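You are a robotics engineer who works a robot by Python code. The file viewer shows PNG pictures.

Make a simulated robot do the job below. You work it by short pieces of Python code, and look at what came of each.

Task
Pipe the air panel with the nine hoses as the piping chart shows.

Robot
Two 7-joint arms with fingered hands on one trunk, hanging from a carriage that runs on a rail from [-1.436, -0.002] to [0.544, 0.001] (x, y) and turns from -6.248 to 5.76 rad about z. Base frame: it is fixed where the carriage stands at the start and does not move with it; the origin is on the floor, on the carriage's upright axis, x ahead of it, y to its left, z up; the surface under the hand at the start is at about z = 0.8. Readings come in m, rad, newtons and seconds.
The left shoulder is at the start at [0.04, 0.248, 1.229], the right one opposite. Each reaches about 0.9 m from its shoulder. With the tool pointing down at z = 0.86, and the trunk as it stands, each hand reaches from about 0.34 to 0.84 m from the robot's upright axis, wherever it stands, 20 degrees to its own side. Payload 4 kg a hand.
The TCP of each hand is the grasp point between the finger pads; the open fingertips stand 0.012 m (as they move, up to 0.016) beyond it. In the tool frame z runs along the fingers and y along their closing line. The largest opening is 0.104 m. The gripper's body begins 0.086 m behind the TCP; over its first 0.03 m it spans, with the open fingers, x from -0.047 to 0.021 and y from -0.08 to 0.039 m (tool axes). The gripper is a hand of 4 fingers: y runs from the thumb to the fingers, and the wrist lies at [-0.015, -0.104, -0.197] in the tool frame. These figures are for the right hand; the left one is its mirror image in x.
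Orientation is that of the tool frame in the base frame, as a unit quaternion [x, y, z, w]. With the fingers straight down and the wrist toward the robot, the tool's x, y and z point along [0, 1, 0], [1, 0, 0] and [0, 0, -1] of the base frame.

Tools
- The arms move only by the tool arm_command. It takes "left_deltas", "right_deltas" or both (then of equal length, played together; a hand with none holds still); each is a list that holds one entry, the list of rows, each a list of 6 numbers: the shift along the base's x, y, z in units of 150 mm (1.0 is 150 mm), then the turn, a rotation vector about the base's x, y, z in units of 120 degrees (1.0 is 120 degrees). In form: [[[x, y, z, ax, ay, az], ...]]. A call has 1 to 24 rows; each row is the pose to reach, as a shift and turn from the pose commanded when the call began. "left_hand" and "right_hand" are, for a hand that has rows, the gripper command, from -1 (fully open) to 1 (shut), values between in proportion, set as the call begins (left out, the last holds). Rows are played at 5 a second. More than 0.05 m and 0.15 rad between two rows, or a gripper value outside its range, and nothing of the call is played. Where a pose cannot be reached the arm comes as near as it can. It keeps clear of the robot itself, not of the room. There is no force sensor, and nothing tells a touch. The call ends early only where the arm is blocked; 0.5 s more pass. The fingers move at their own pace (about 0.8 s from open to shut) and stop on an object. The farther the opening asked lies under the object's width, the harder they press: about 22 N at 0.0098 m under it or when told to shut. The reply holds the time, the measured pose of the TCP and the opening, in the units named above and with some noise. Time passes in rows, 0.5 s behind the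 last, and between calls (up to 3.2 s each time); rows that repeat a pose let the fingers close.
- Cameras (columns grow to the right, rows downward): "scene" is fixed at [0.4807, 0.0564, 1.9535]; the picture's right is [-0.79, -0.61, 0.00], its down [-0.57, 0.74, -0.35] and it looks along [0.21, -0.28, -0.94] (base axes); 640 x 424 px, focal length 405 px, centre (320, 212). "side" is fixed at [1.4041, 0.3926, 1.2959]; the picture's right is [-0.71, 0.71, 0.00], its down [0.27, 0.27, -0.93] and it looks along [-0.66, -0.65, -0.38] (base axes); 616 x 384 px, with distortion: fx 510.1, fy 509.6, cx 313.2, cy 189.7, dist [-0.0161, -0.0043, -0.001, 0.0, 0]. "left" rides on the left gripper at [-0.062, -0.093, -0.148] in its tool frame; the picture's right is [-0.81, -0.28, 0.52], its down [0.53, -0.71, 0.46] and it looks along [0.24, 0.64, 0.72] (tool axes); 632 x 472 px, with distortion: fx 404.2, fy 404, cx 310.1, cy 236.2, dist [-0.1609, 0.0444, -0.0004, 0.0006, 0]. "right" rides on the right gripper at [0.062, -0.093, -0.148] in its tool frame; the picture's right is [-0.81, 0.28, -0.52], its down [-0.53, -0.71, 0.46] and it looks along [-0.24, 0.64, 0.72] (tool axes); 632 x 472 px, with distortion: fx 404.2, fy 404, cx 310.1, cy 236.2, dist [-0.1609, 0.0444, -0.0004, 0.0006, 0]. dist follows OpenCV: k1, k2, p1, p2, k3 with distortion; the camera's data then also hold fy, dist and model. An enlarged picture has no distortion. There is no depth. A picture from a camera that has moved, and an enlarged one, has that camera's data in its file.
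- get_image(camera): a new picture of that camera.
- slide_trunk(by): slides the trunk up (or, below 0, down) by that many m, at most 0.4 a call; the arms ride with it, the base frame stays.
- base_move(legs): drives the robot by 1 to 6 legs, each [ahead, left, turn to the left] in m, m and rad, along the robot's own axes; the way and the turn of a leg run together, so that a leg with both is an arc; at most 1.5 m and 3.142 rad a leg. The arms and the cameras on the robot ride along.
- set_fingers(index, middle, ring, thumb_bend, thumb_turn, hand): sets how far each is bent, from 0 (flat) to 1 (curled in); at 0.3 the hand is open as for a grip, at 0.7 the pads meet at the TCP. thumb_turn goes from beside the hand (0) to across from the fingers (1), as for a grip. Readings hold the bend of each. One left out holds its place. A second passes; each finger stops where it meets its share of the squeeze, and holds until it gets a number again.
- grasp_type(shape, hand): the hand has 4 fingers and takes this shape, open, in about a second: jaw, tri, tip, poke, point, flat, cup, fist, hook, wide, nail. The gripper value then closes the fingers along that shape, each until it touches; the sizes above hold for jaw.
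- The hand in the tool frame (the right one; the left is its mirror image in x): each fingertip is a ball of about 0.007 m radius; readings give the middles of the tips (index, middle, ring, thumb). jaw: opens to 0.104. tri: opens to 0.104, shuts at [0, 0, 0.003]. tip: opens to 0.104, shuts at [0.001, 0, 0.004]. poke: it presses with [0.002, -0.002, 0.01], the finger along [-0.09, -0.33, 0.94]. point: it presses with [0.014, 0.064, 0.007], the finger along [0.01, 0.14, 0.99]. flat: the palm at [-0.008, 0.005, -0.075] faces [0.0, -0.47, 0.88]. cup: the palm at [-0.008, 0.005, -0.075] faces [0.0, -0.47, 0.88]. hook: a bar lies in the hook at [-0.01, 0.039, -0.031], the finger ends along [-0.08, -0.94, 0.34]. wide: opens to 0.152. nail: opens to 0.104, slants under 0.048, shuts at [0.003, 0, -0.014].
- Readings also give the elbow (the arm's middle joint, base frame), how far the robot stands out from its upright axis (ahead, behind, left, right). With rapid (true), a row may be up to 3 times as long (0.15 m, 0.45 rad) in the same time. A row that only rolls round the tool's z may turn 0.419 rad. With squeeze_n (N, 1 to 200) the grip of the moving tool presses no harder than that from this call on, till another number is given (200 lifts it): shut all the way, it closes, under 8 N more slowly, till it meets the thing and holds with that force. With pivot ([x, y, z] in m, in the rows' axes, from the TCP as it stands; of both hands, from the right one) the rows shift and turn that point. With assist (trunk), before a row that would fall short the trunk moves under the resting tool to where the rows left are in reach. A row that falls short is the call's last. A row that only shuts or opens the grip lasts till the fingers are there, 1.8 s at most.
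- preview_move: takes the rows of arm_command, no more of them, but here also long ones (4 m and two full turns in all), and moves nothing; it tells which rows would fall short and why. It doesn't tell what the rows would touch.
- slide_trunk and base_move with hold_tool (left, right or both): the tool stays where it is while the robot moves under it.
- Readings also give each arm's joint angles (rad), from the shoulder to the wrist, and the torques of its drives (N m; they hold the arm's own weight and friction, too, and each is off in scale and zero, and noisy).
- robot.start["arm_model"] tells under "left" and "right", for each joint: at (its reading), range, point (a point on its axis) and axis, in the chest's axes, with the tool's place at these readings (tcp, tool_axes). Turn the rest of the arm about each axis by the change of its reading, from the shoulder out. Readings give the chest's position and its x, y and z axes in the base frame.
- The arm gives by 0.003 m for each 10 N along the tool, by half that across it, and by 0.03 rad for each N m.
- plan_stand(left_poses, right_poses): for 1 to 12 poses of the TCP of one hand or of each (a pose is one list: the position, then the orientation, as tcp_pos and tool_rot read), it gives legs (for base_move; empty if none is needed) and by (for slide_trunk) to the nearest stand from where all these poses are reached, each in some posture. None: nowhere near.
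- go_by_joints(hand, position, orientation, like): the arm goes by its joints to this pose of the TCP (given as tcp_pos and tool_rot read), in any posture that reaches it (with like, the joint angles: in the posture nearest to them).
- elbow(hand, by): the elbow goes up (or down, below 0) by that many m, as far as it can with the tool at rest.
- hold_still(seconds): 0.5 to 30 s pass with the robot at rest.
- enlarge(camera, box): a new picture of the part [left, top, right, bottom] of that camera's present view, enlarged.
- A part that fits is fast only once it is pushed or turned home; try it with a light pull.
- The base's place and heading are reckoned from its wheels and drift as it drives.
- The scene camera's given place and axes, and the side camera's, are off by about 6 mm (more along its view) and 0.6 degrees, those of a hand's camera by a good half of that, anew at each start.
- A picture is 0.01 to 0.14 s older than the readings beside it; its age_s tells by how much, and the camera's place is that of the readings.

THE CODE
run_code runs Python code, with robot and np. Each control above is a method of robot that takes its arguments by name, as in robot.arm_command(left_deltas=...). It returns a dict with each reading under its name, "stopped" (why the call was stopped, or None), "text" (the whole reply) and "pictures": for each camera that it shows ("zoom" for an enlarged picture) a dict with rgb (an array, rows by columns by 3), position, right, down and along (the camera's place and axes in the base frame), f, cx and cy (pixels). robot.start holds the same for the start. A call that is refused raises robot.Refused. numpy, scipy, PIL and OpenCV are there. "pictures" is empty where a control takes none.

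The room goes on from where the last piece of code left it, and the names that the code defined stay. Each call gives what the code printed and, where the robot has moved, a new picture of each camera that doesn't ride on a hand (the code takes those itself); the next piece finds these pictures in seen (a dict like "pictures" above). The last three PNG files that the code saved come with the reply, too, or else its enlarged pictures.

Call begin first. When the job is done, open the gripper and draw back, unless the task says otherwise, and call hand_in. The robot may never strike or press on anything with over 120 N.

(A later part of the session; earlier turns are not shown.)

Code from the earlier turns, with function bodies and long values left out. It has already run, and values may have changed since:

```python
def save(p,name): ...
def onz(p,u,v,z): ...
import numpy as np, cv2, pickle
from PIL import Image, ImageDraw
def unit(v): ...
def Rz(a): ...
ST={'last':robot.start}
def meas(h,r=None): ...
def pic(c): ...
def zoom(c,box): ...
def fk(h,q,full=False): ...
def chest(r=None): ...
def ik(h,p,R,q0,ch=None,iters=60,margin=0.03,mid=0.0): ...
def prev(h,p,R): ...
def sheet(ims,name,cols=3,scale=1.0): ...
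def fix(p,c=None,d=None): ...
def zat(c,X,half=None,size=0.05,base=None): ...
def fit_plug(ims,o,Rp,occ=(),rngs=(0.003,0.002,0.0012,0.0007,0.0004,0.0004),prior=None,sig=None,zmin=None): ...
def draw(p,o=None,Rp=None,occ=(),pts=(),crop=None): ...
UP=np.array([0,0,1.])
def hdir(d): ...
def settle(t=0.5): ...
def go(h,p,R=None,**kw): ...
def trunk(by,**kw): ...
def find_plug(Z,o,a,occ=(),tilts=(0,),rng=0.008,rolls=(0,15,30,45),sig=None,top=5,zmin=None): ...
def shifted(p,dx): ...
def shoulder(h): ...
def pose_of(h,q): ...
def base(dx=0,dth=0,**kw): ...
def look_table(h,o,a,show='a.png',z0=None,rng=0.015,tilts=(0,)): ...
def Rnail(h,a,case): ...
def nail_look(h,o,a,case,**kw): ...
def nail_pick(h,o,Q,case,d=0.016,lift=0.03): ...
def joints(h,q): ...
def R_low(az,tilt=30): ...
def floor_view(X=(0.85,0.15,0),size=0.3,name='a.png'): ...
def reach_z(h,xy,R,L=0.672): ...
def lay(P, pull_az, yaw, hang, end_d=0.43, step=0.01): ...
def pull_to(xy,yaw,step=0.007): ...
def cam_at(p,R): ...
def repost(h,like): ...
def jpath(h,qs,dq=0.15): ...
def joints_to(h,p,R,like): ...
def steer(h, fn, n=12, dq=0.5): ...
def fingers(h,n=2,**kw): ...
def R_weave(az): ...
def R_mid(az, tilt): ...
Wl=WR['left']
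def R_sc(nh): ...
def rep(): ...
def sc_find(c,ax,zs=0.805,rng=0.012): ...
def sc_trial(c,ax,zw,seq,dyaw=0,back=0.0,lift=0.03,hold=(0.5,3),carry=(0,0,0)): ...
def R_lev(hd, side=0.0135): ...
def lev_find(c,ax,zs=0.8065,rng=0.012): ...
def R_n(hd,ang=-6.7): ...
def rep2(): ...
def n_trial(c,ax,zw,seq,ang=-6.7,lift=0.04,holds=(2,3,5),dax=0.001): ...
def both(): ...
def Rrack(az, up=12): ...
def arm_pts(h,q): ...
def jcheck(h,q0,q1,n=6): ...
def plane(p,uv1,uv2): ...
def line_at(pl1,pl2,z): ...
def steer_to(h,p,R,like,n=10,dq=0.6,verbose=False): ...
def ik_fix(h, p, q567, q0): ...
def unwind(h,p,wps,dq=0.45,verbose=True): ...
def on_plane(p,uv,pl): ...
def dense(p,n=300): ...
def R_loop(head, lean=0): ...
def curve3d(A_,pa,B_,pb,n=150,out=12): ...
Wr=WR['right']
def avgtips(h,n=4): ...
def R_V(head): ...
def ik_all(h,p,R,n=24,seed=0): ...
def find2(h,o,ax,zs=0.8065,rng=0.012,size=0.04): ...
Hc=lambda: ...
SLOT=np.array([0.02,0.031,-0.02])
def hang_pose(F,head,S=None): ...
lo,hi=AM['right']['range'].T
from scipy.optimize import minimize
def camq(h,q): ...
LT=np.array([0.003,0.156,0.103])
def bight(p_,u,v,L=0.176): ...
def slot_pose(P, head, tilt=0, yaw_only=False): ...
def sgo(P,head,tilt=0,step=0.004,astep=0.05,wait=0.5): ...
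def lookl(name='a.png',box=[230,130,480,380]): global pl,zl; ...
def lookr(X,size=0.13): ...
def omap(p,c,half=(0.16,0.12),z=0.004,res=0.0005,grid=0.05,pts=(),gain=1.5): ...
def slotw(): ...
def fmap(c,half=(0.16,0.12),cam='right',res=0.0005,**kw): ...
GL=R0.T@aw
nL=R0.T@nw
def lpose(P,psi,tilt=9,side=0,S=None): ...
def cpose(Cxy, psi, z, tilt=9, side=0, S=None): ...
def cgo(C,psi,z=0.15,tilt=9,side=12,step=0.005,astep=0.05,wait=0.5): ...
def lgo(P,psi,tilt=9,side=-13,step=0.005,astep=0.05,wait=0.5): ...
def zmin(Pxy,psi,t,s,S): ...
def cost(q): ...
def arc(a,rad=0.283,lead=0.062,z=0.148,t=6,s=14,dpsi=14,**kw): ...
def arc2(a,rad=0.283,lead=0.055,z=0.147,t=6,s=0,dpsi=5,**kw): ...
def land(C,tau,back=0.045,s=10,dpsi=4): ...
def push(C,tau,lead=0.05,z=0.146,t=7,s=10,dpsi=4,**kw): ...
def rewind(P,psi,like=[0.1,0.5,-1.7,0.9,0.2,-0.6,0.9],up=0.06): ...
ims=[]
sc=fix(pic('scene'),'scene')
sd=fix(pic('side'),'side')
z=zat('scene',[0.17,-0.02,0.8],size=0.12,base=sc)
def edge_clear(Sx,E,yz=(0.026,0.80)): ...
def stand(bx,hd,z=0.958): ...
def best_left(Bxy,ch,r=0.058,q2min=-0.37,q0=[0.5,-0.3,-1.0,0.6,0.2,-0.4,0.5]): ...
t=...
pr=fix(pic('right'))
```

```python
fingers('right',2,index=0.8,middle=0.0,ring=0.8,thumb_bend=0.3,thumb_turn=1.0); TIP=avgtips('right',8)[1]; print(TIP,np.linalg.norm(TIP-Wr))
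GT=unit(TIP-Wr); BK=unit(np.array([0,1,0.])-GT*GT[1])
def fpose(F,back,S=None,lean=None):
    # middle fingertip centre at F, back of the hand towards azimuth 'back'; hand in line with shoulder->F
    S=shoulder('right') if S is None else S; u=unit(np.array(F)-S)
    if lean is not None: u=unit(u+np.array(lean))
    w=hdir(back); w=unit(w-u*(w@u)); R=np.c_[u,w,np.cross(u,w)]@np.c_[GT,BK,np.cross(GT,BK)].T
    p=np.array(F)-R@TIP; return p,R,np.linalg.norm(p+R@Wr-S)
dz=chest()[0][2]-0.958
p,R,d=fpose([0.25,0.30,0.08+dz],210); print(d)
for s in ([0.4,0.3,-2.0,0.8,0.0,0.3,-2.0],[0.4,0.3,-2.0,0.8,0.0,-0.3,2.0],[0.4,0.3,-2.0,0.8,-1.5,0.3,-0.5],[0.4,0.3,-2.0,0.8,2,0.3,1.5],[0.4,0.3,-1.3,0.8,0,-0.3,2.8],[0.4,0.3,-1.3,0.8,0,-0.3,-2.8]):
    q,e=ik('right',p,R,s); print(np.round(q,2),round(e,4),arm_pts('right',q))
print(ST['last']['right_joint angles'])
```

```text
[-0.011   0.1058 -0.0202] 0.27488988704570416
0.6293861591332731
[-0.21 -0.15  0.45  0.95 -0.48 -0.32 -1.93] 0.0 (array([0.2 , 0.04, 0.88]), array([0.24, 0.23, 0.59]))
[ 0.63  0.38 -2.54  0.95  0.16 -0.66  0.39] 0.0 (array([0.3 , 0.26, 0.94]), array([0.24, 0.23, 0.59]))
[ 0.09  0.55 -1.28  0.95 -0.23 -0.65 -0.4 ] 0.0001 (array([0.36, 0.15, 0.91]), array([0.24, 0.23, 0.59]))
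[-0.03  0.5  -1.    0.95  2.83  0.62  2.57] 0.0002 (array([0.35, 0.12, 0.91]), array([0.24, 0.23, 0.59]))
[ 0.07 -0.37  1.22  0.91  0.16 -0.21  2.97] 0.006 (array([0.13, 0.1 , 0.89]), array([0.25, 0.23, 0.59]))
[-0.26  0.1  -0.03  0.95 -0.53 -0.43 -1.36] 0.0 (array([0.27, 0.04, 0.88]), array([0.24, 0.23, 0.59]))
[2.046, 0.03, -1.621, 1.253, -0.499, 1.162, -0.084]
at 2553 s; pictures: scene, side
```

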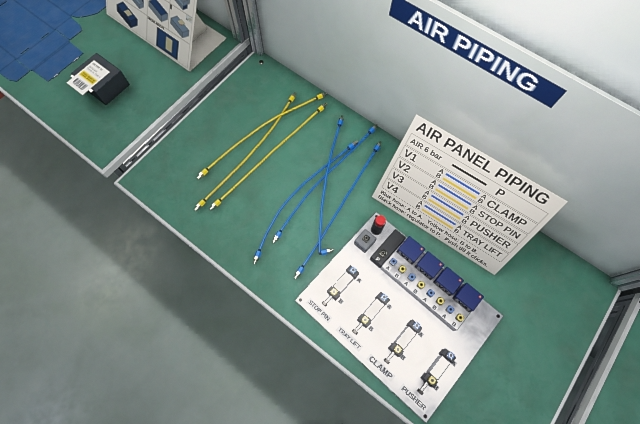

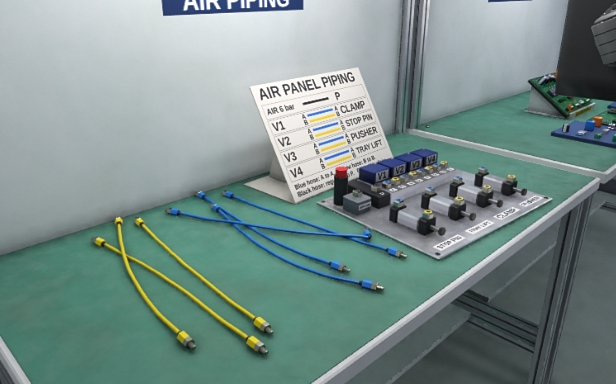

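```python
p,R,d=fpose([0.25,0.40,0.12+dz],210); qh,e=ik('right',p,R,[0.6,0.45,-2.1,0.95,0.05,-0.65,0.1]); print(qh,e,d)
q0=np.array(ST['last']['right_joint angles']); qm=np.array([1.3,0.4,-1.9,1.15,-0.2,0.2,0.0]); jcheck('right',q0,qm,4); jcheck('right',qm,qh,4)
r=joints_to('right',*pose_of('right',qm),qm); print(r['right_joint angles'],r['stopped'])
r=joints_to('right',p,R,qh); print(r['right_joint angles'],r['stopped'],r['right_elbow'],chest()[0])
pr=fix(pic('right')); save(pr,'a.png')
```

```text
[ 0.6172  0.5602 -2.1214  1.0165  0.0208 -0.7118  0.1089] 9.813750034378843e-05 0.6206927868002586
[-0.34  0.37  1.26] elb [0.15 0.37 1.35] wr [-0.19  0.44  1.41]
[-0.33  0.5   1.17] elb [0.18 0.4  1.27] wr [-0.14  0.54  1.27]
[-0.27  0.62  1.02] elb [0.22 0.41 1.19] wr [-0.07  0.6   1.11]
[-0.14  0.68  0.82] elb [0.27 0.39 1.11] wr [0.02 0.59 0.94]
[-0.14  0.68  0.82] elb [0.27 0.39 1.11] wr [0.02 0.59 0.94]
[-0.01  0.65  0.65] elb [0.29 0.36 1.05] wr [0.09 0.52 0.81]
[0.16 0.55 0.51] elb [0.32 0.32 1.  ] wr [0.16 0.43 0.7 ]
[0.33 0.4  0.44] elb [0.34 0.26 0.96] wr [0.24 0.3  0.62]
[1.3, 0.405, -1.892, 1.161, -0.258, 0.195, 0.051] None
[0.618, 0.559, -2.121, 1.014, 0.026, -0.714, 0.103] None [0.346, 0.2643, 0.9595] [-0.0115 -0.0012  1.2037]
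at 2560 s; pictures: scene, side, a.png
```

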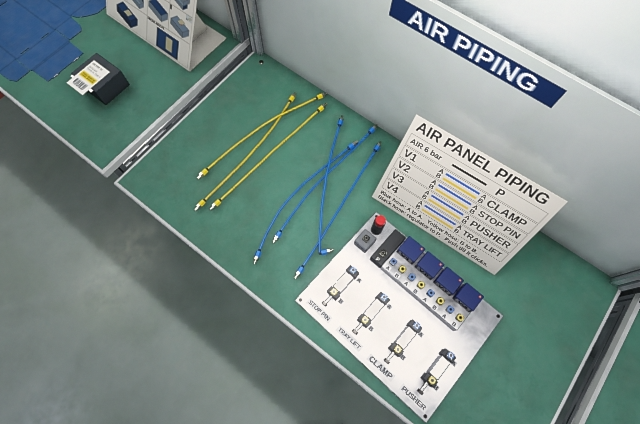

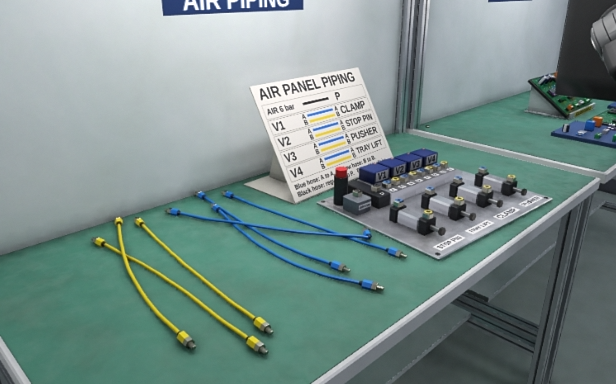

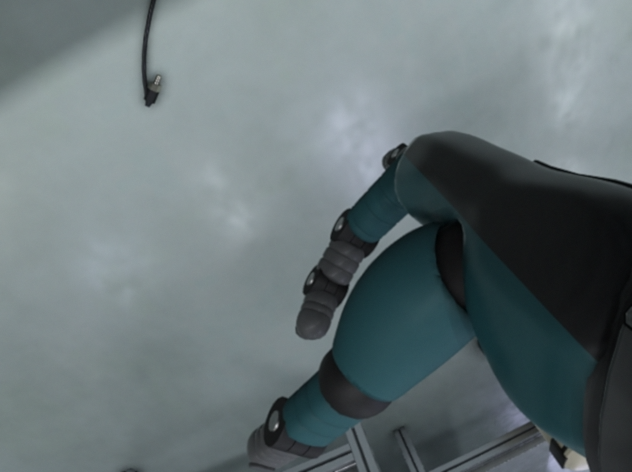

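```python
def tpose(F,psi,axis):
    # free loop tip at F, loop axis along 'axis', thumb side towards psi
    u=unit(axis); f=hdir(psi); w=unit(f-u*(f@u)); R=np.c_[u,w,np.cross(u,w)]@np.c_[GL,nL,np.cross(GL,nL)].T
    p=np.array(F)-u*0.176-R@SLOT; return p,R,np.linalg.norm(p+R@Wl-shoulder('left'))
p,R,d=tpose([-0.02,0.27,0.07+dz],190,[0.2,0.05,-1]); ql,e=ik('left',p,R,[0.7,0.0,-2.45,0.9,1.0,-0.5,0.5]); print(ql,e,d,arm_pts('left',ql))
q0=np.array(ST['last']['left_joint angles']); jcheck('left',q0,ql,5)
r=joints_to('left',p,R,ql); print(r['left_joint angles'],r['stopped'],r['left_elbow'],chest()[0])
p,R,d=tpose([0.02,0.24,0.05+dz],190,[0.25,0.0,-1]); r=go('left',p,R,step=0.005); settle(); print(d,r['left_joint angles'],r['left_elbow'],edge_clear(shoulder('left')-UP*dz,np.array(r['left_elbow'])-UP*dz))
```

```text
[ 0.982  -0.0418 -2.5356  1.2599  0.8232 -0.5241 -0.1551] 4.4568036299751966e-05 0.5827111536082004 (array([-0.28,  0.25,  1.  ]), array([-0.09,  0.24,  0.71]))
[-0.32  0.27  0.51] elb [-0.46  0.15  1.  ] wr [-0.3   0.3   0.73]
[-0.25  0.26  0.49] elb [-0.42  0.18  0.99] wr [-0.23  0.29  0.72]
[-0.19  0.26  0.49] elb [-0.38  0.21  0.99] wr [-0.17  0.27  0.71]
[-0.14  0.26  0.48] elb [-0.33  0.23  0.99] wr [-0.12  0.26  0.71]
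[-0.1   0.26  0.49] elb [-0.28  0.25  1.  ] wr [-0.09  0.24  0.71]
[0.756, 0.171, -2.117, 1.26, 0.686, -0.724, -0.506] None [-0.3291, 0.1931, 0.9574] [-0.0114 -0.0012  1.2032]
0.6040594672696876 [0.648, 0.108, -2.056, 1.126, 0.733, -0.672, -0.611] [-0.3059, 0.1715, 0.938] 0.06015047150923282
at 2565 s; pictures: scene, side
```

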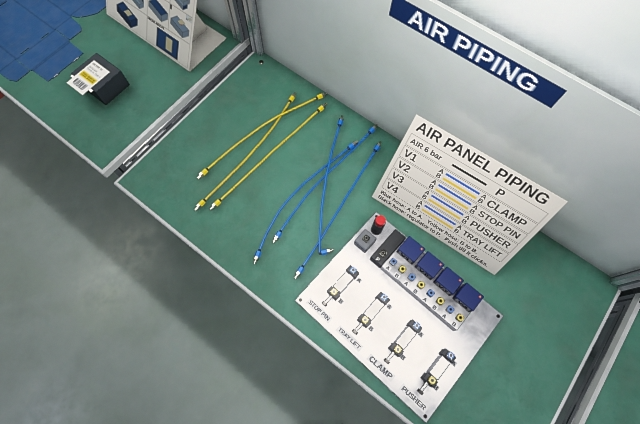

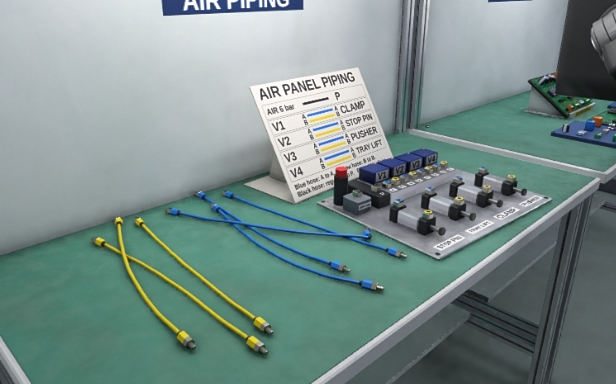

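```python
def best_arm(h,tipT,Bxy,ch,r,q3min,q0,dmax=0.677):
    c,C=ch
    def f(q):
        x,T,P,A=fk(h,q,True); return c+C@(x+T@tipT),c+C@P[1],c+C@P[3],c+C@P[5]
    cons=[{'type':'eq','fun':lambda q:f(q)[0][:2]-Bxy},{'type':'ineq','fun':lambda q:edge_clear(f(q)[1],f(q)[2])-r},{'type':'ineq','fun':lambda q:dmax-np.linalg.norm(f(q)[3]-f(q)[1])}]
    b=list(zip(lo+0.03,hi-0.03)); b[1]=(-0.3,2.0); b[2]=(q3min,0)
    s=minimize(lambda q:f(q)[0][2],q0,bounds=b,constraints=cons,method='SLSQP'); return f(s.x)[0][2],s.x
for r_,q3 in ((0.058,-2.15),(0.05,-2.15),(0.05,-2.4)):
  print('r',r_,'q3',q3)
  for hd in (91,94,97,100):
    ch=stand(-0.011,hd); out=[]
    for B in [(0.11,0.12),(0.13,0.15),(0.15,0.18),(0.18,0.2)]:
        F=np.array(B)+0.027*hdir(10)[:2]
        out.append((round(float(best_arm('left',LT,np.array(B),ch,r_,q3,[0.5,-0.1,-2.0,0.7,1.0,-0.4,0.5])[0])*1000),round(float(best_arm('right',TIP,F,ch,r_,q3,[0.2,0.1,-2.0,0.4,0.0,-0.4,0.1])[0])*1000,1)))
    print('  ',hd,out)
```

```text
r 0.058 q3 -2.15
   91 [(-24, 30.0), (-20, 25.7), (-13, 23.9), (0, 23.4)]
   94 [(-3, 17.5), (-1, 15.5), (4, 16.5), (15, 18.1)]
   97 [(22, 12.4), (23, 12.8), (25, 14.7), (35, 16.1)]
   100 [(52, 11.3), (50, 11.5), (51, 13.0), (59, 14.3)]
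r 0.05 q3 -2.15
   91 [(-34, 21.4), (-28, 18.9), (-20, 19.0), (-6, 20.3)]
   94 [(-17, 13.7), (-13, 14.4), (-7, 16.5), (6, 18.1)]
   97 [(5, 12.4), (7, 12.8), (11, 14.7), (23, 16.1)]
   100 [(32, 11.3), (32, 11.5), (34, 13.0), (43, 14.3)]
r 0.05 q3 -2.4
   91 [(-38, 19.0), (-31, 17.6), (-22, 18.6), (-7, 20.3)]
   94 [(-26, 13.5), (-20, 14.4), (-12, 16.5), (2, 18.1)]
   97 [(-9, 12.4), (-5, 12.8), (2, 14.7), (15, 16.1)]
   100 [(10, 11.3), (13, 11.5), (19, 13.0), (30, 14.3)]
at 2565 s; pictures: none, as the robot has not moved
```

```python
p,R,d=tpose([-0.04,0.30,0.07+dz],190,[0.2,0.05,-1]); r=go('left',p,R,step=0.008)
r=base(0,-4.5); print(r['robot x, y, heading'],shoulder('left'),shoulder('right'))
def clear(h,dz=0): return round(float(edge_clear(shoulder(h)-UP*dz,np.array(ST['last'][h+'_elbow'])-UP*dz)),4)
print(clear('left',dz),clear('right',dz))
trunk(-0.12); trunk(-0.06); trunk(0.98-chest()[0][2]); print(chest()[0],clear('left'),clear('right'),slotw())
z=fix(zoom('side',[490,60,616,200]),'side'); save(z,'a.png')
```

```text
[-0.0125, -0.0014, 1.683] [-0.2623  0.0122  1.2043] [0.2313 0.0671 1.2043]
0.0891 0.1237
[-0.012  -0.      0.9813] 0.1041 0.1349 [-0.05    0.2947  0.264 ]
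at 2576 s; pictures: scene, side, a.png
```

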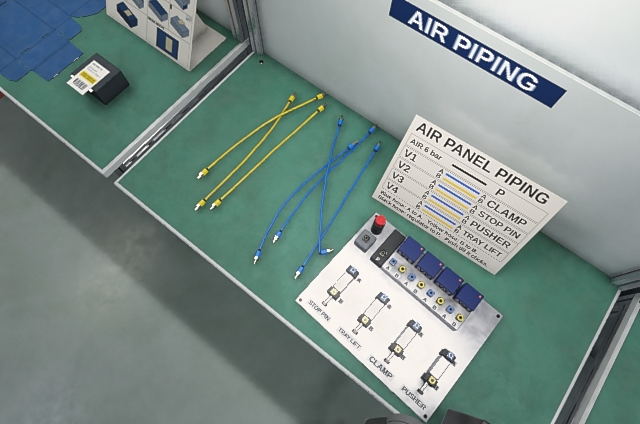

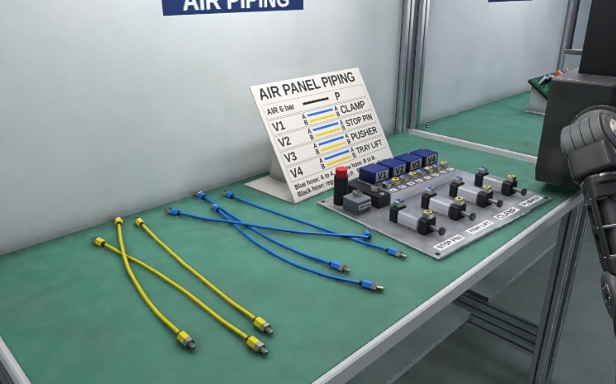

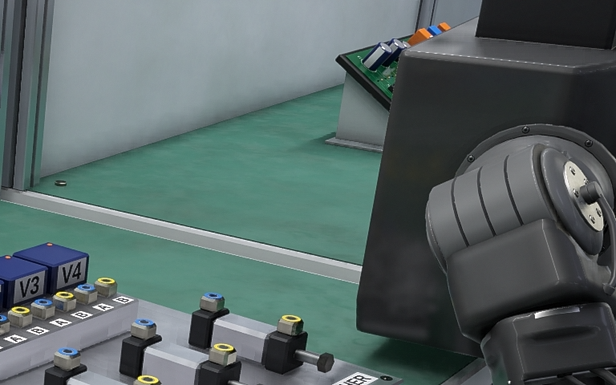

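```python
c,C=chest()
for uv in [(357,328),(362,334),(400,341),(480,356)]:
    for dzz in (0.147,0.152,0.157):
        X=onz(z,*uv,c[2]-dzz); print(uv,dzz,np.round(X,3),np.round(C.T@(X-c),3))
print('plate corner',onz(z,403,380,0.808))
sc=fix(pic('scene'),'scene'); z2=fix(zoom('scene',[360,340,520,424]),'scene'); save(z2,'a.png')
```

```text
(357, 328) 0.147 [ 0.149 -0.067  0.834] [-0.084 -0.153 -0.147]
(357, 328) 0.152 [ 0.135 -0.072  0.829] [-0.087 -0.138 -0.152]
(357, 328) 0.157 [ 0.122 -0.077  0.824] [-0.091 -0.124 -0.157]
(362, 334) 0.147 [ 0.161 -0.057  0.834] [-0.076 -0.166 -0.147]
(362, 334) 0.152 [ 0.147 -0.062  0.829] [-0.079 -0.152 -0.152]
(362, 334) 0.157 [ 0.134 -0.067  0.824] [-0.082 -0.138 -0.157]
(400, 341) 0.147 [ 0.154 -0.025  0.834] [-0.044 -0.162 -0.147]
(400, 341) 0.152 [ 0.14  -0.03   0.829] [-0.047 -0.148 -0.152]
(400, 341) 0.157 [ 0.127 -0.034  0.824] [-0.049 -0.134 -0.157]
(480, 356) 0.147 [0.14  0.039 0.834] [ 0.022 -0.156 -0.147]
(480, 356) 0.152 [0.127 0.035 0.829] [ 0.02  -0.142 -0.152]
(480, 356) 0.157 [0.113 0.031 0.824] [ 0.017 -0.128 -0.157]
plate corner [ 0.1776 -0.0088  0.808 ]
at 2576 s; pictures: a.png
```

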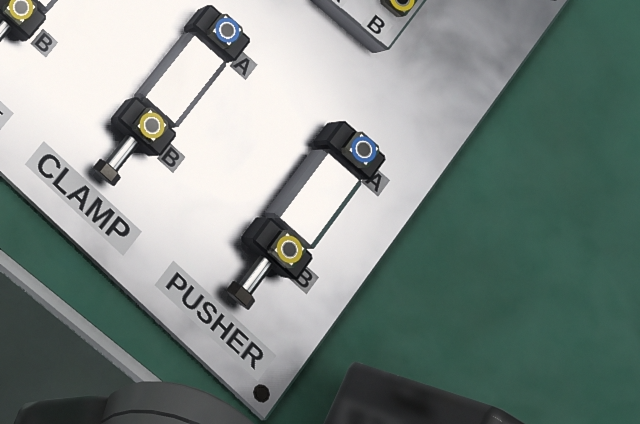

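```python
def tipw(h='right'):
    p,R=meas(h); return p+R@TIP
def fgo(F,back=210,step=0.004,astep=0.04,wait=0.3,dmax=0.6775,rmin=0.058,lean=None):
    p,R,d=fpose(F,back,SR,lean)
    if d>dmax: p=p+UP*(d-dmax)*1.01; print('raised by',round(d-dmax,4))
    r=go('right',p,R,step=step,astep=astep)
    if r is None or r['bad']: raise RuntimeError('arm')
    if wait: settle(wait)
    return r
def tz(): return 0.8775-ST['last']['trunk travel left (down, up)'][0]
SR=shoulder('right')
r=fgo([0.26,0.24,0.075],210,step=0.006); print(r['right_joint angles'],clear('right'),tipw(),tz(),chest()[0])
ims=[]
for zt in (0.966,0.960):
    trunk(zt-tz()); print(tz(),chest()[0],clear('right'),clear('left'),tipw()); ims.append(zoom('side',[540,150,616,198]))
ims.append(pic('right')); sheet(ims,'a.png',cols=2)
```

```text
Traceback (most recent call last):
  File "code241", line 12, in <module>
    r=fgo([0.26,0.24,0.075],210,step=0.006); print(r['right_joint angles'],clear('right'),tipw(),tz(),chest()[0])
  File "code241", line 8, in fgo
    if wait: settle(wait)
             ~~~~~~^^^^^^
  File "code20", line 2, in settle
    def settle(t=0.5): return upd(robot.hold_still(seconds=t))
                                  ~~~~~~~~~~~~~~~~^^^^^^^^^^^
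Refused: 0.3 is not a number from 0.5 to 30
at 2582 s; pictures: scene, side
```

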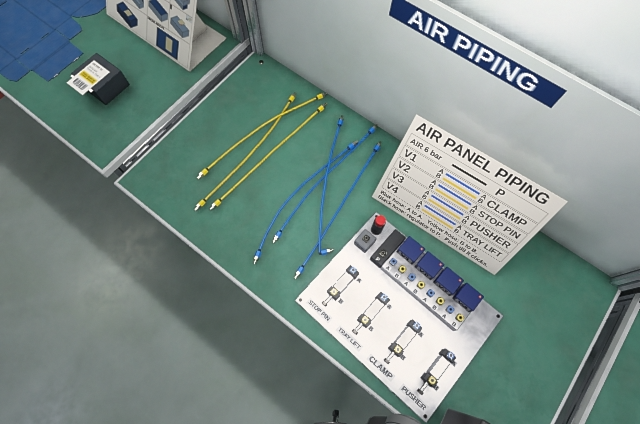

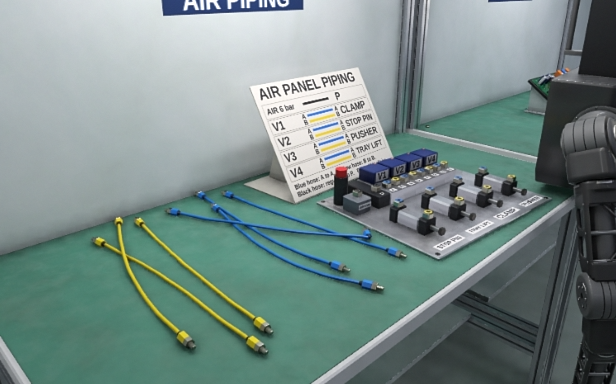

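```python
fgo.__defaults__=(210,0.004,0.04,0.5,0.6775,0.058,None)
r=settle(); print(r['right_joint angles'],clear('right'),tipw(),tz(),chest()[0])
ims=[]
for zt in (0.966,0.960):
    trunk(zt-tz()); print(tz(),chest()[0],clear('right'),clear('left'),tipw()); ims.append(zoom('side',[530,150,616,204]))
ims.append(pic('right')); sheet(ims,'a.png',cols=2)
```

```text
[0.401, 0.405, -2.15, 0.789, 0.007, -0.606, 0.098] 0.1044 [0.2619 0.2374 0.0738] 0.9784999999999999 [-0.0113 -0.0015  0.98  ]
0.9664999999999999 [-0.0111 -0.0009  0.9689] 0.0982 0.0962 [0.2614 0.2385 0.0606]
0.9594999999999999 [-0.0123 -0.0001  0.9614] 0.0957 0.092 [0.261  0.2387 0.0536]
at 2585 s; pictures: scene, side, a.png
```

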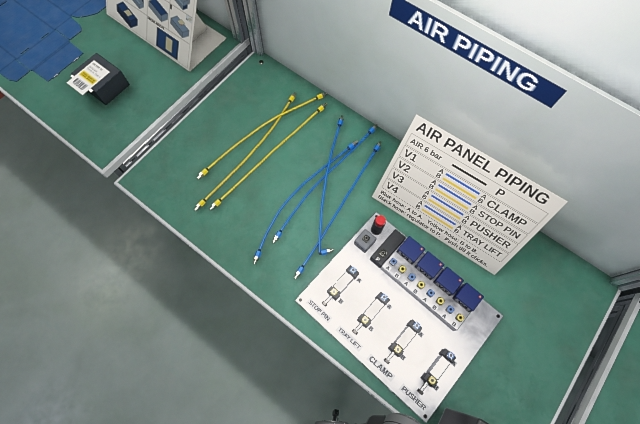

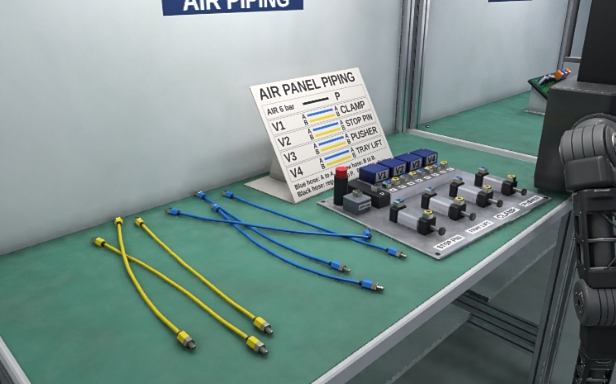

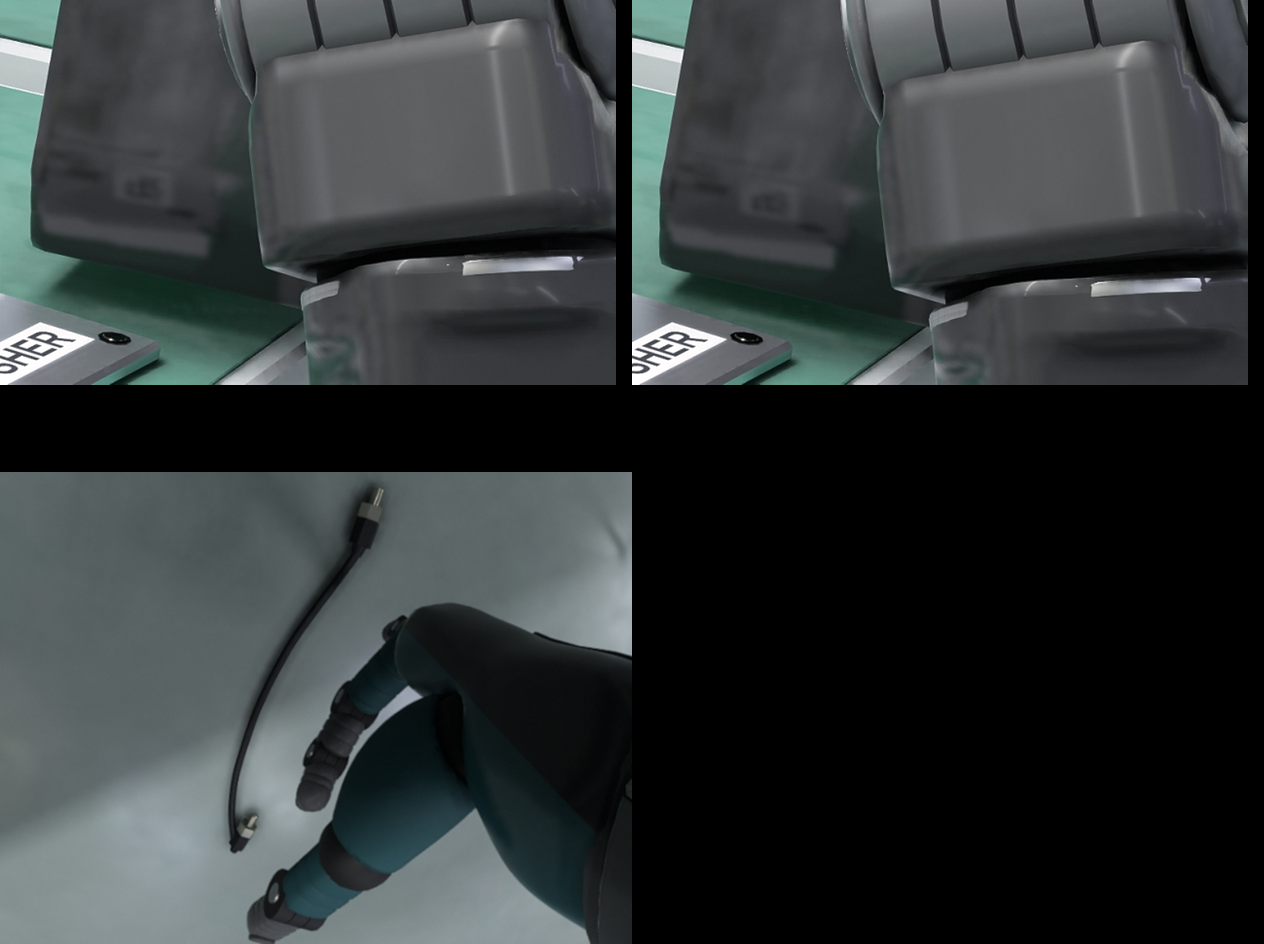

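```python
trunk(-0.003); print(tz(),chest()[0]); SR=shoulder('right'); SR[2]=tz()+0.002; print(SR)
def rmap(c,half=(0.06,0.045),res=0.0002,z=0.007,cam='right',grid=0.01):
    zz=zat(cam,[c[0],c[1],z],size=max(half)*1.05); return omap(zz,c,half,z=z,res=res,grid=grid,pts=[tipw()])
a=rmap((0.245,0.195)); sheet([a,zoom('side',[530,150,616,204])],'a.png',cols=2)
```

```text
0.9564999999999999 [-0.0116 -0.0003  0.9585]
[0.2308 0.0669 0.9585]
at 2587 s; pictures: scene, side, a.png
```

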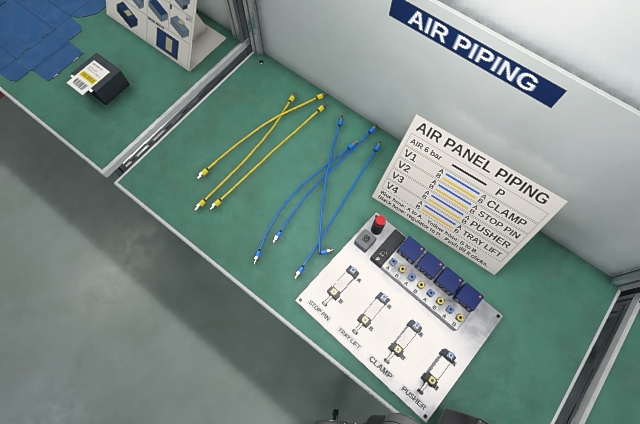

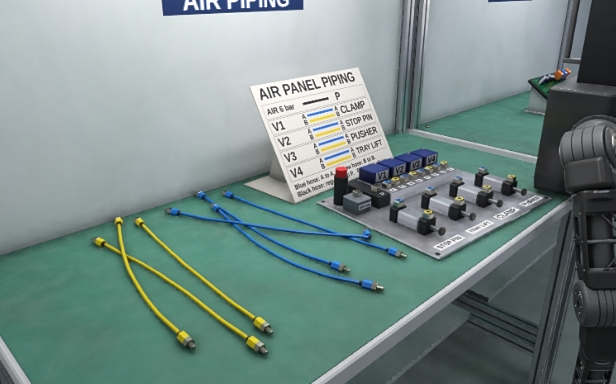

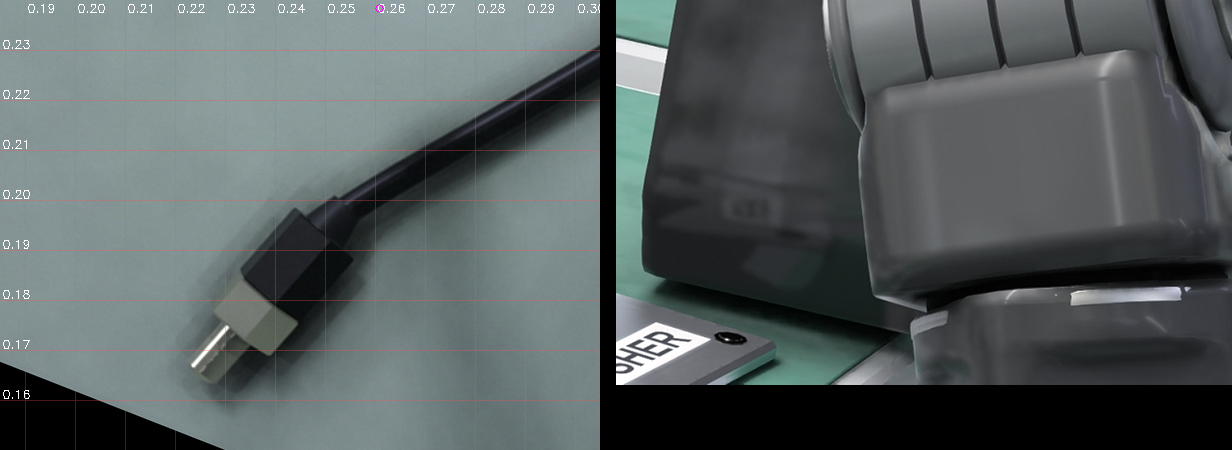

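```python
z1=zat('right',[0.24,0.18,0.007],size=0.035)
r=fgo([0.264,0.2045,0.03],215); print(tipw(),tz(),clear('right'),r['right_joint angles'])
z2=zat('right',[0.24,0.18,0.007],size=0.035)
ax=hdir(229); o=np.array([0.2335,0.173,0.007])
for z in (z1,z2):
    o1,Q,s=find_plug(z,o,ax,(),rng=0.006)[:3]; print(np.round(o1,4),np.round(Q[:,2],2),round(s,2))
o3,Q3,s=fit_plug([z1,z2],o1,Q,(),sig=[0.02]*3+[0.2]*3); print(o3,Q3[:,2],s)
sheet([draw(z1,o3,Q3),draw(z2,o3,Q3,pts=[tipw()])],'a.png',cols=2)
```

```text
[0.2646 0.2057 0.0295] 0.9564999999999999 0.0841 [0.314, 0.319, -2.154, 0.606, -0.017, -0.517, 0.058]
[0.2338 0.1742 0.0094] [-0.67 -0.74 -0.05] 0.71
[0.2342 0.1746 0.0064] [-0.67 -0.74 -0.04] 0.7
[ 0.2313  0.1759 -0.0011] [-0.6664 -0.7436 -0.0533] 0.3455839491916587
at 2589 s; pictures: scene, side, a.png
```

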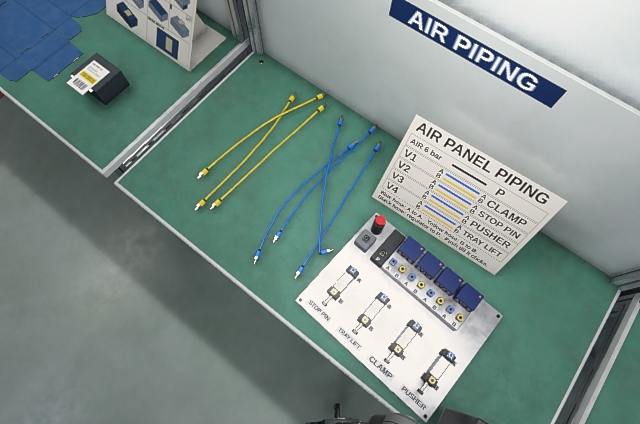

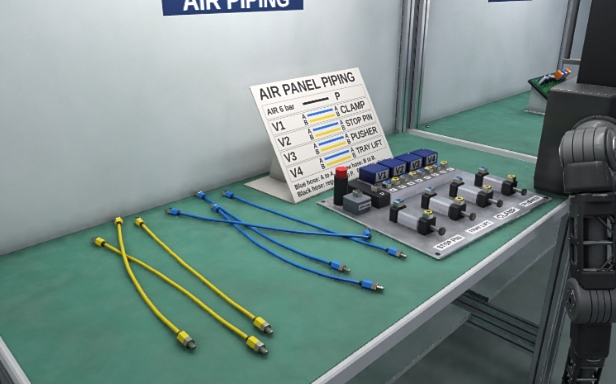

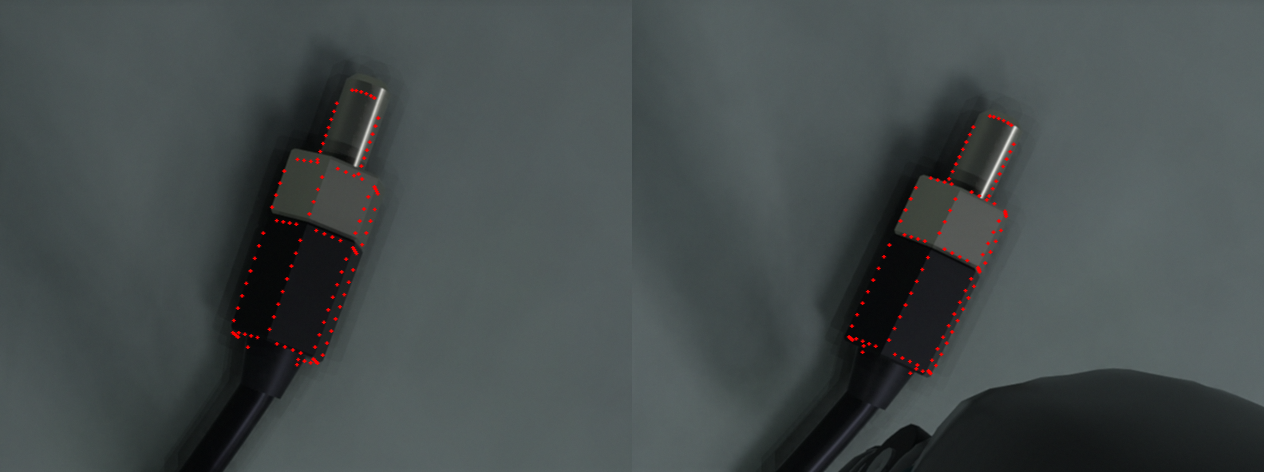

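```python
for q4 in (0.035,0.1,0.15,0.2,0.25,0.3,0.35,0.4):
    x,T,P,A=fk('right',np.array([0,0,0,q4,0,0,0.]),True); print(q4,round(np.linalg.norm(P[5]-P[1]),4),np.round(P[3]-P[1],3),np.round(P[5]-P[1],3))
for z in (0.022,0.020,0.018,0.017,0.016,0.015,0.014,0.013):
    p,R,d=fpose([0.2612,0.2025,z],215,SR); print(z,round(d,4),prev('right',p,R)[:170].replace('\n',' | '))
```

```text
0.035 0.6769 [ 0.031 -0.    -0.324] [ 0.012 -0.    -0.677]
0.1 0.6781 [ 0.031 -0.    -0.324] [ 0.035 -0.    -0.677]
0.15 0.6786 [ 0.031 -0.    -0.324] [ 0.053 -0.    -0.677]
0.2 0.6787 [ 0.031 -0.    -0.324] [ 0.071 -0.    -0.675]
0.25 0.6783 [ 0.031 -0.    -0.324] [ 0.088 -0.    -0.673]
0.3 0.6775 [ 0.031 -0.    -0.324] [ 0.105 -0.    -0.669]
0.35 0.6763 [ 0.031 -0.    -0.324] [ 0.122 -0.    -0.665]
0.4 0.6747 [ 0.031 -0.    -0.324] [ 0.139 -0.    -0.66 ]
0.022 0.6719 every row is in reach | right fingertips at the last pose, as now bent (base frame): [[0.335, 0.223, 0.114], [0.262, 0.203, 0.022], [0.313, 0.244, 0.12], [0.366, 0.248, 0.1
0.02 0.6738 every row is in reach | right fingertips at the last pose, as now bent (base frame): [[0.335, 0.223, 0.112], [0.262, 0.203, 0.02], [0.313, 0.244, 0.118], [0.366, 0.248, 0.1
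0.018 0.6758 every row is in reach | right fingertips at the last pose, as now bent (base frame): [[0.335, 0.223, 0.11], [0.262, 0.203, 0.017], [0.313, 0.244, 0.116], [0.366, 0.248, 0.1
0.017 0.6768 every row is in reach | right fingertips at the last pose, as now bent (base frame): [[0.335, 0.223, 0.109], [0.262, 0.203, 0.016], [0.313, 0.244, 0.115], [0.366, 0.248, 0.
0.016 0.6778 every row is in reach | right fingertips at the last pose, as now bent (base frame): [[0.335, 0.223, 0.108], [0.262, 0.203, 0.015], [0.313, 0.244, 0.114], [0.366, 0.248, 0.
0.015 0.6788 every row is in reach | right fingertips at the last pose, as now bent (base frame): [[0.335, 0.223, 0.107], [0.262, 0.203, 0.014], [0.313, 0.244, 0.113], [0.366, 0.248, 0.
0.014 0.6798 every row is in reach | right fingertips at the last pose, as now bent (base frame): [[0.335, 0.223, 0.106], [0.262, 0.203, 0.013], [0.313, 0.244, 0.112], [0.366, 0.248, 0.
0.013 0.6808 every row is in reach | right fingertips at the last pose, as now bent (base frame): [[0.335, 0.223, 0.105], [0.262, 0.203, 0.012], [0.313, 0.244, 0.111], [0.366, 0.248, 0.
at 2589 s; pictures: scene, side
```

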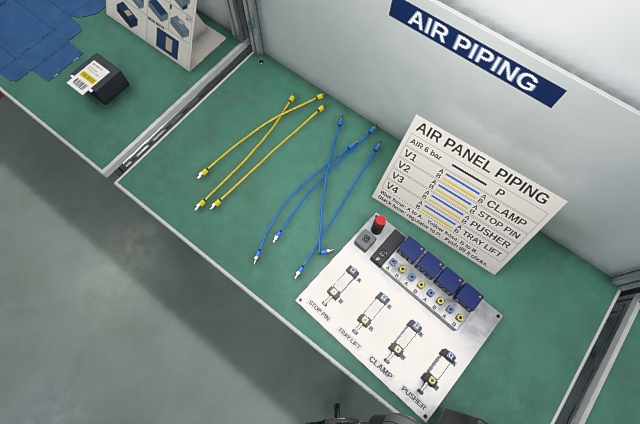

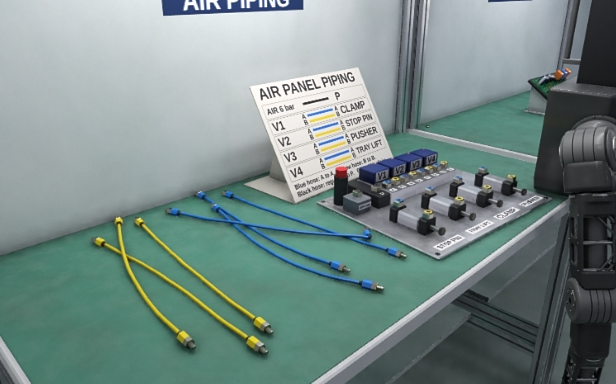

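```python
ims=[]; t0=tz()
for z in (0.021,0.0185,0.017,0.016,0.0155):
    r=fgo([0.2612,0.2025,z],215,step=0.002,dmax=0.6785); print(z,np.round(tipw(),4),tz(),clear('right'),r['right_joint angles'],r['right_bend'][1])
    zz=zat('right',[0.243,0.185,0.009],size=0.035); ims.append(draw(zz,pts=[tipw()]))
    if tz()<t0-0.0015: break
sheet(ims,'a.png',cols=3,scale=0.8)
```

```text
0.021 [0.2602 0.2026 0.0213] 0.9564999999999999 0.0785 [0.272, 0.258, -2.149, 0.471, -0.026, -0.445, 0.065] 0.0
0.0185 [0.2609 0.2027 0.0183] 0.9564999999999999 0.0759 [0.258, 0.236, -2.147, 0.424, -0.028, -0.422, 0.068] 0.0
0.017 [0.2607 0.202  0.0173] 0.9564999999999999 0.0724 [0.243, 0.213, -2.145, 0.37, -0.03, -0.396, 0.072] 0.0
0.016 [0.2615 0.2024 0.0163] 0.9564999999999999 0.0706 [0.234, 0.197, -2.143, 0.337, -0.031, -0.38, 0.075] 0.0
0.0155 [0.2615 0.2026 0.015 ] 0.9564999999999999 0.0706 [0.227, 0.188, -2.143, 0.314, -0.031, -0.368, 0.077] 0.0
at 2596 s; pictures: scene, side, a.png
```

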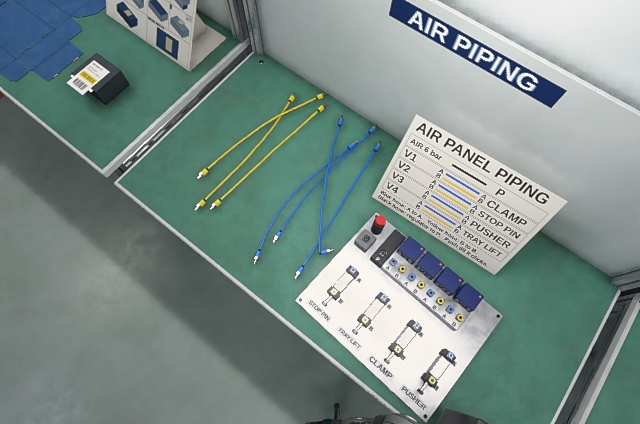

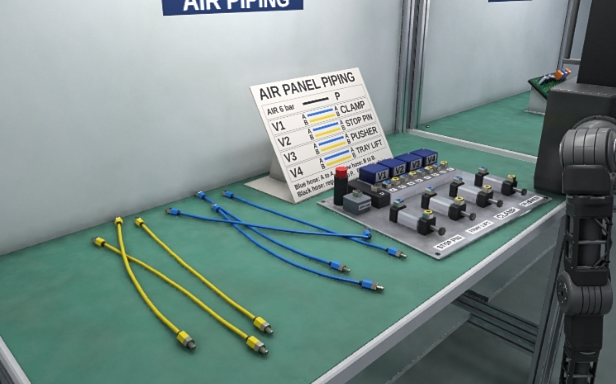

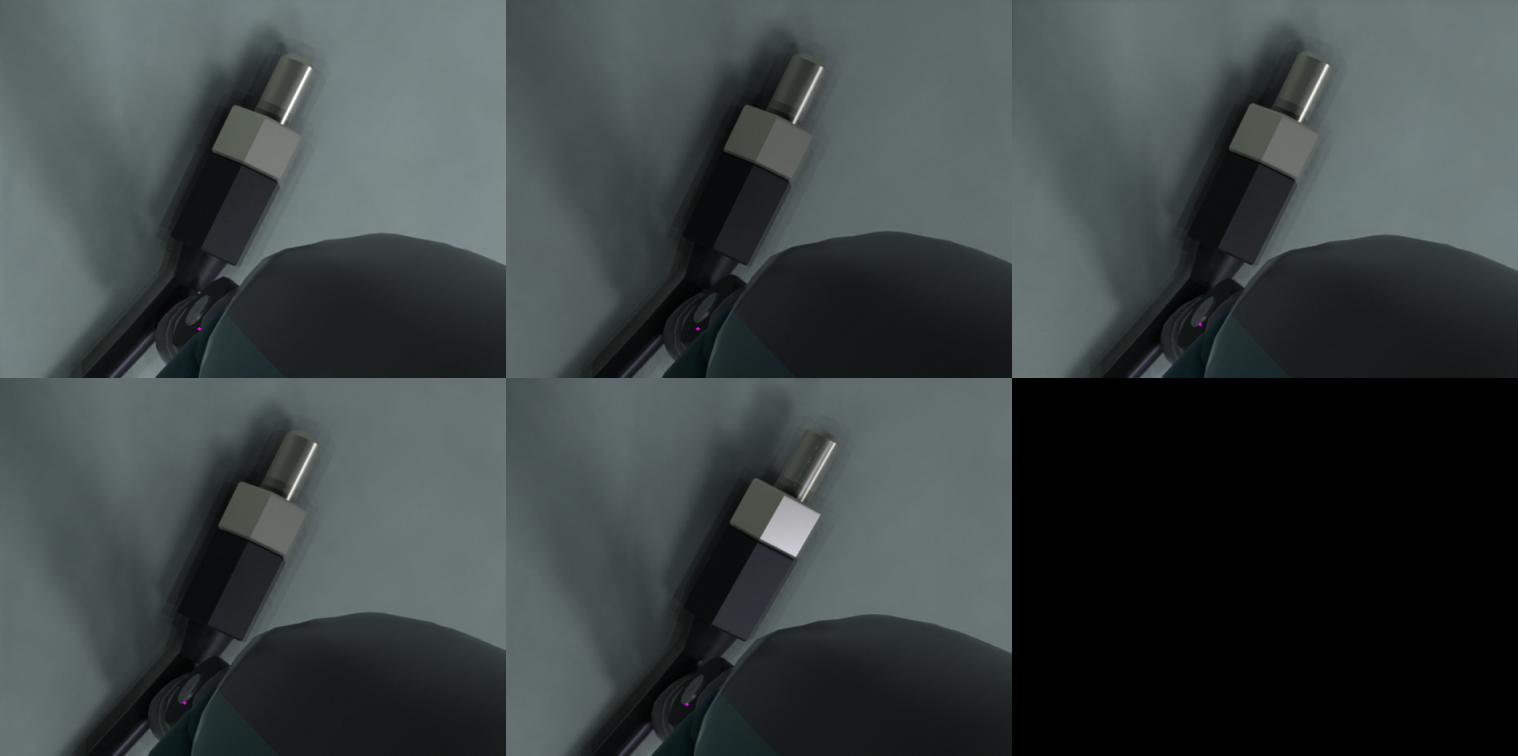

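```python
ims=[]; F=np.array([0.2612,0.2025,0.0135]); p_,R_=meas('right'); VIEW=R_.T@(np.array([0.243,0.185,0.009])-p_)
def tipview(size=0.04):
    p,R=meas('right'); zz=zat('right',p+R@VIEW,size=size); return zz
for i in range(6):
    F=F+hdir(220)*0.008; r=fgo(F,215,step=0.001,dmax=0.6787); print(np.round(tipw(),4),tz(),clear('right'),r['right_joint angles'][3],r['right_bend'][1]); ims.append(tipview())
    if tz()<t0-0.0015: break
sheet(ims,'a.png',cols=3,scale=0.8)
```

```text
raised by 0.0007
[0.2552 0.1981 0.0147] 0.9564999999999999 0.0674 0.305 0.0
[0.2491 0.1927 0.0134] 0.9564999999999999 0.0665 0.293 0.0
[0.2429 0.187  0.0137] 0.9564999999999999 0.0683 0.332 0.0
[0.2365 0.1828 0.014 ] 0.9564999999999999 0.0678 0.342 0.0
[0.2296 0.1774 0.0133] 0.9564999999999999 0.0699 0.38 0.0
[0.226  0.1719 0.0136] 0.9564999999999999 0.0687 0.407 0.0
at 2612 s; pictures: scene, side, a.png
```

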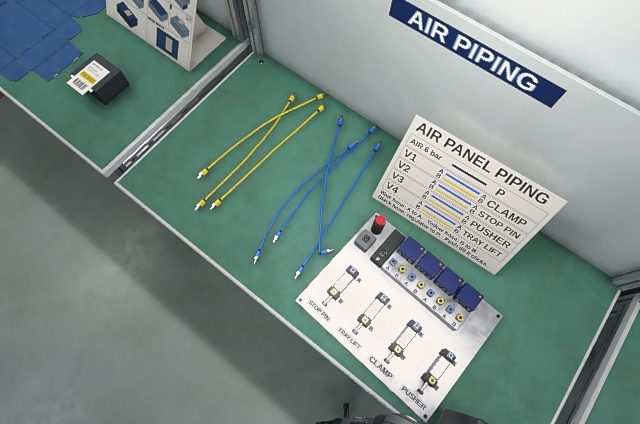

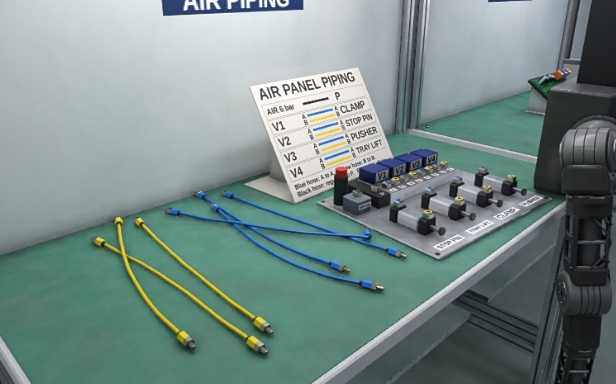

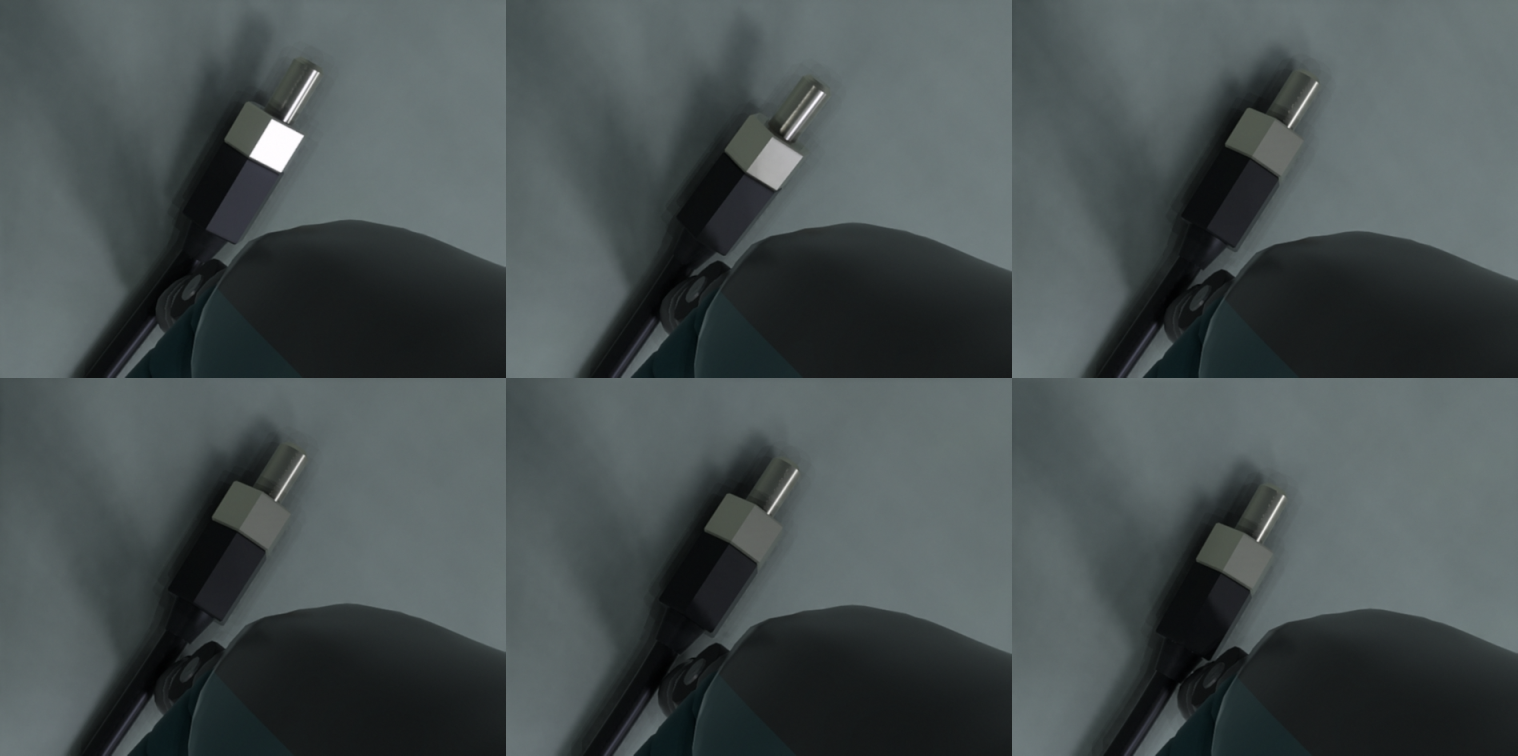

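```python
z=fix(zoom('side',[470,140,616,231]),'side'); S=shoulder('right'); E=np.array(ST['last']['right_elbow'])
x,T,P,A=fk('right',np.array(ST['last']['right_joint angles']),True); c,C=chest(); ax3=-(C@A[2]); print(ax3,unit(E-S))
pts=[S+ax3*s for s in np.arange(0.08,0.27,0.02)]+[np.array([xx,0.026,0.80]) for xx in (0.2,0.25,0.3)]+[S+ax3*s+np.array([0.012,-0.045,0])*k for s in (0.12,0.16,0.2) for k in (1,)]
Image.fromarray(cv2.resize(draw(z,pts=pts),None,fx=1.8,fy=1.8,interpolation=cv2.INTER_CUBIC)).save('a.png'); print(S+ax3*0.16)
```

```text
[-0.1619 -0.2357  0.9582] [ 0.0834  0.1761 -0.9808]
[0.2049 0.0298 1.111 ]
at 2612 s; pictures: a.png
```

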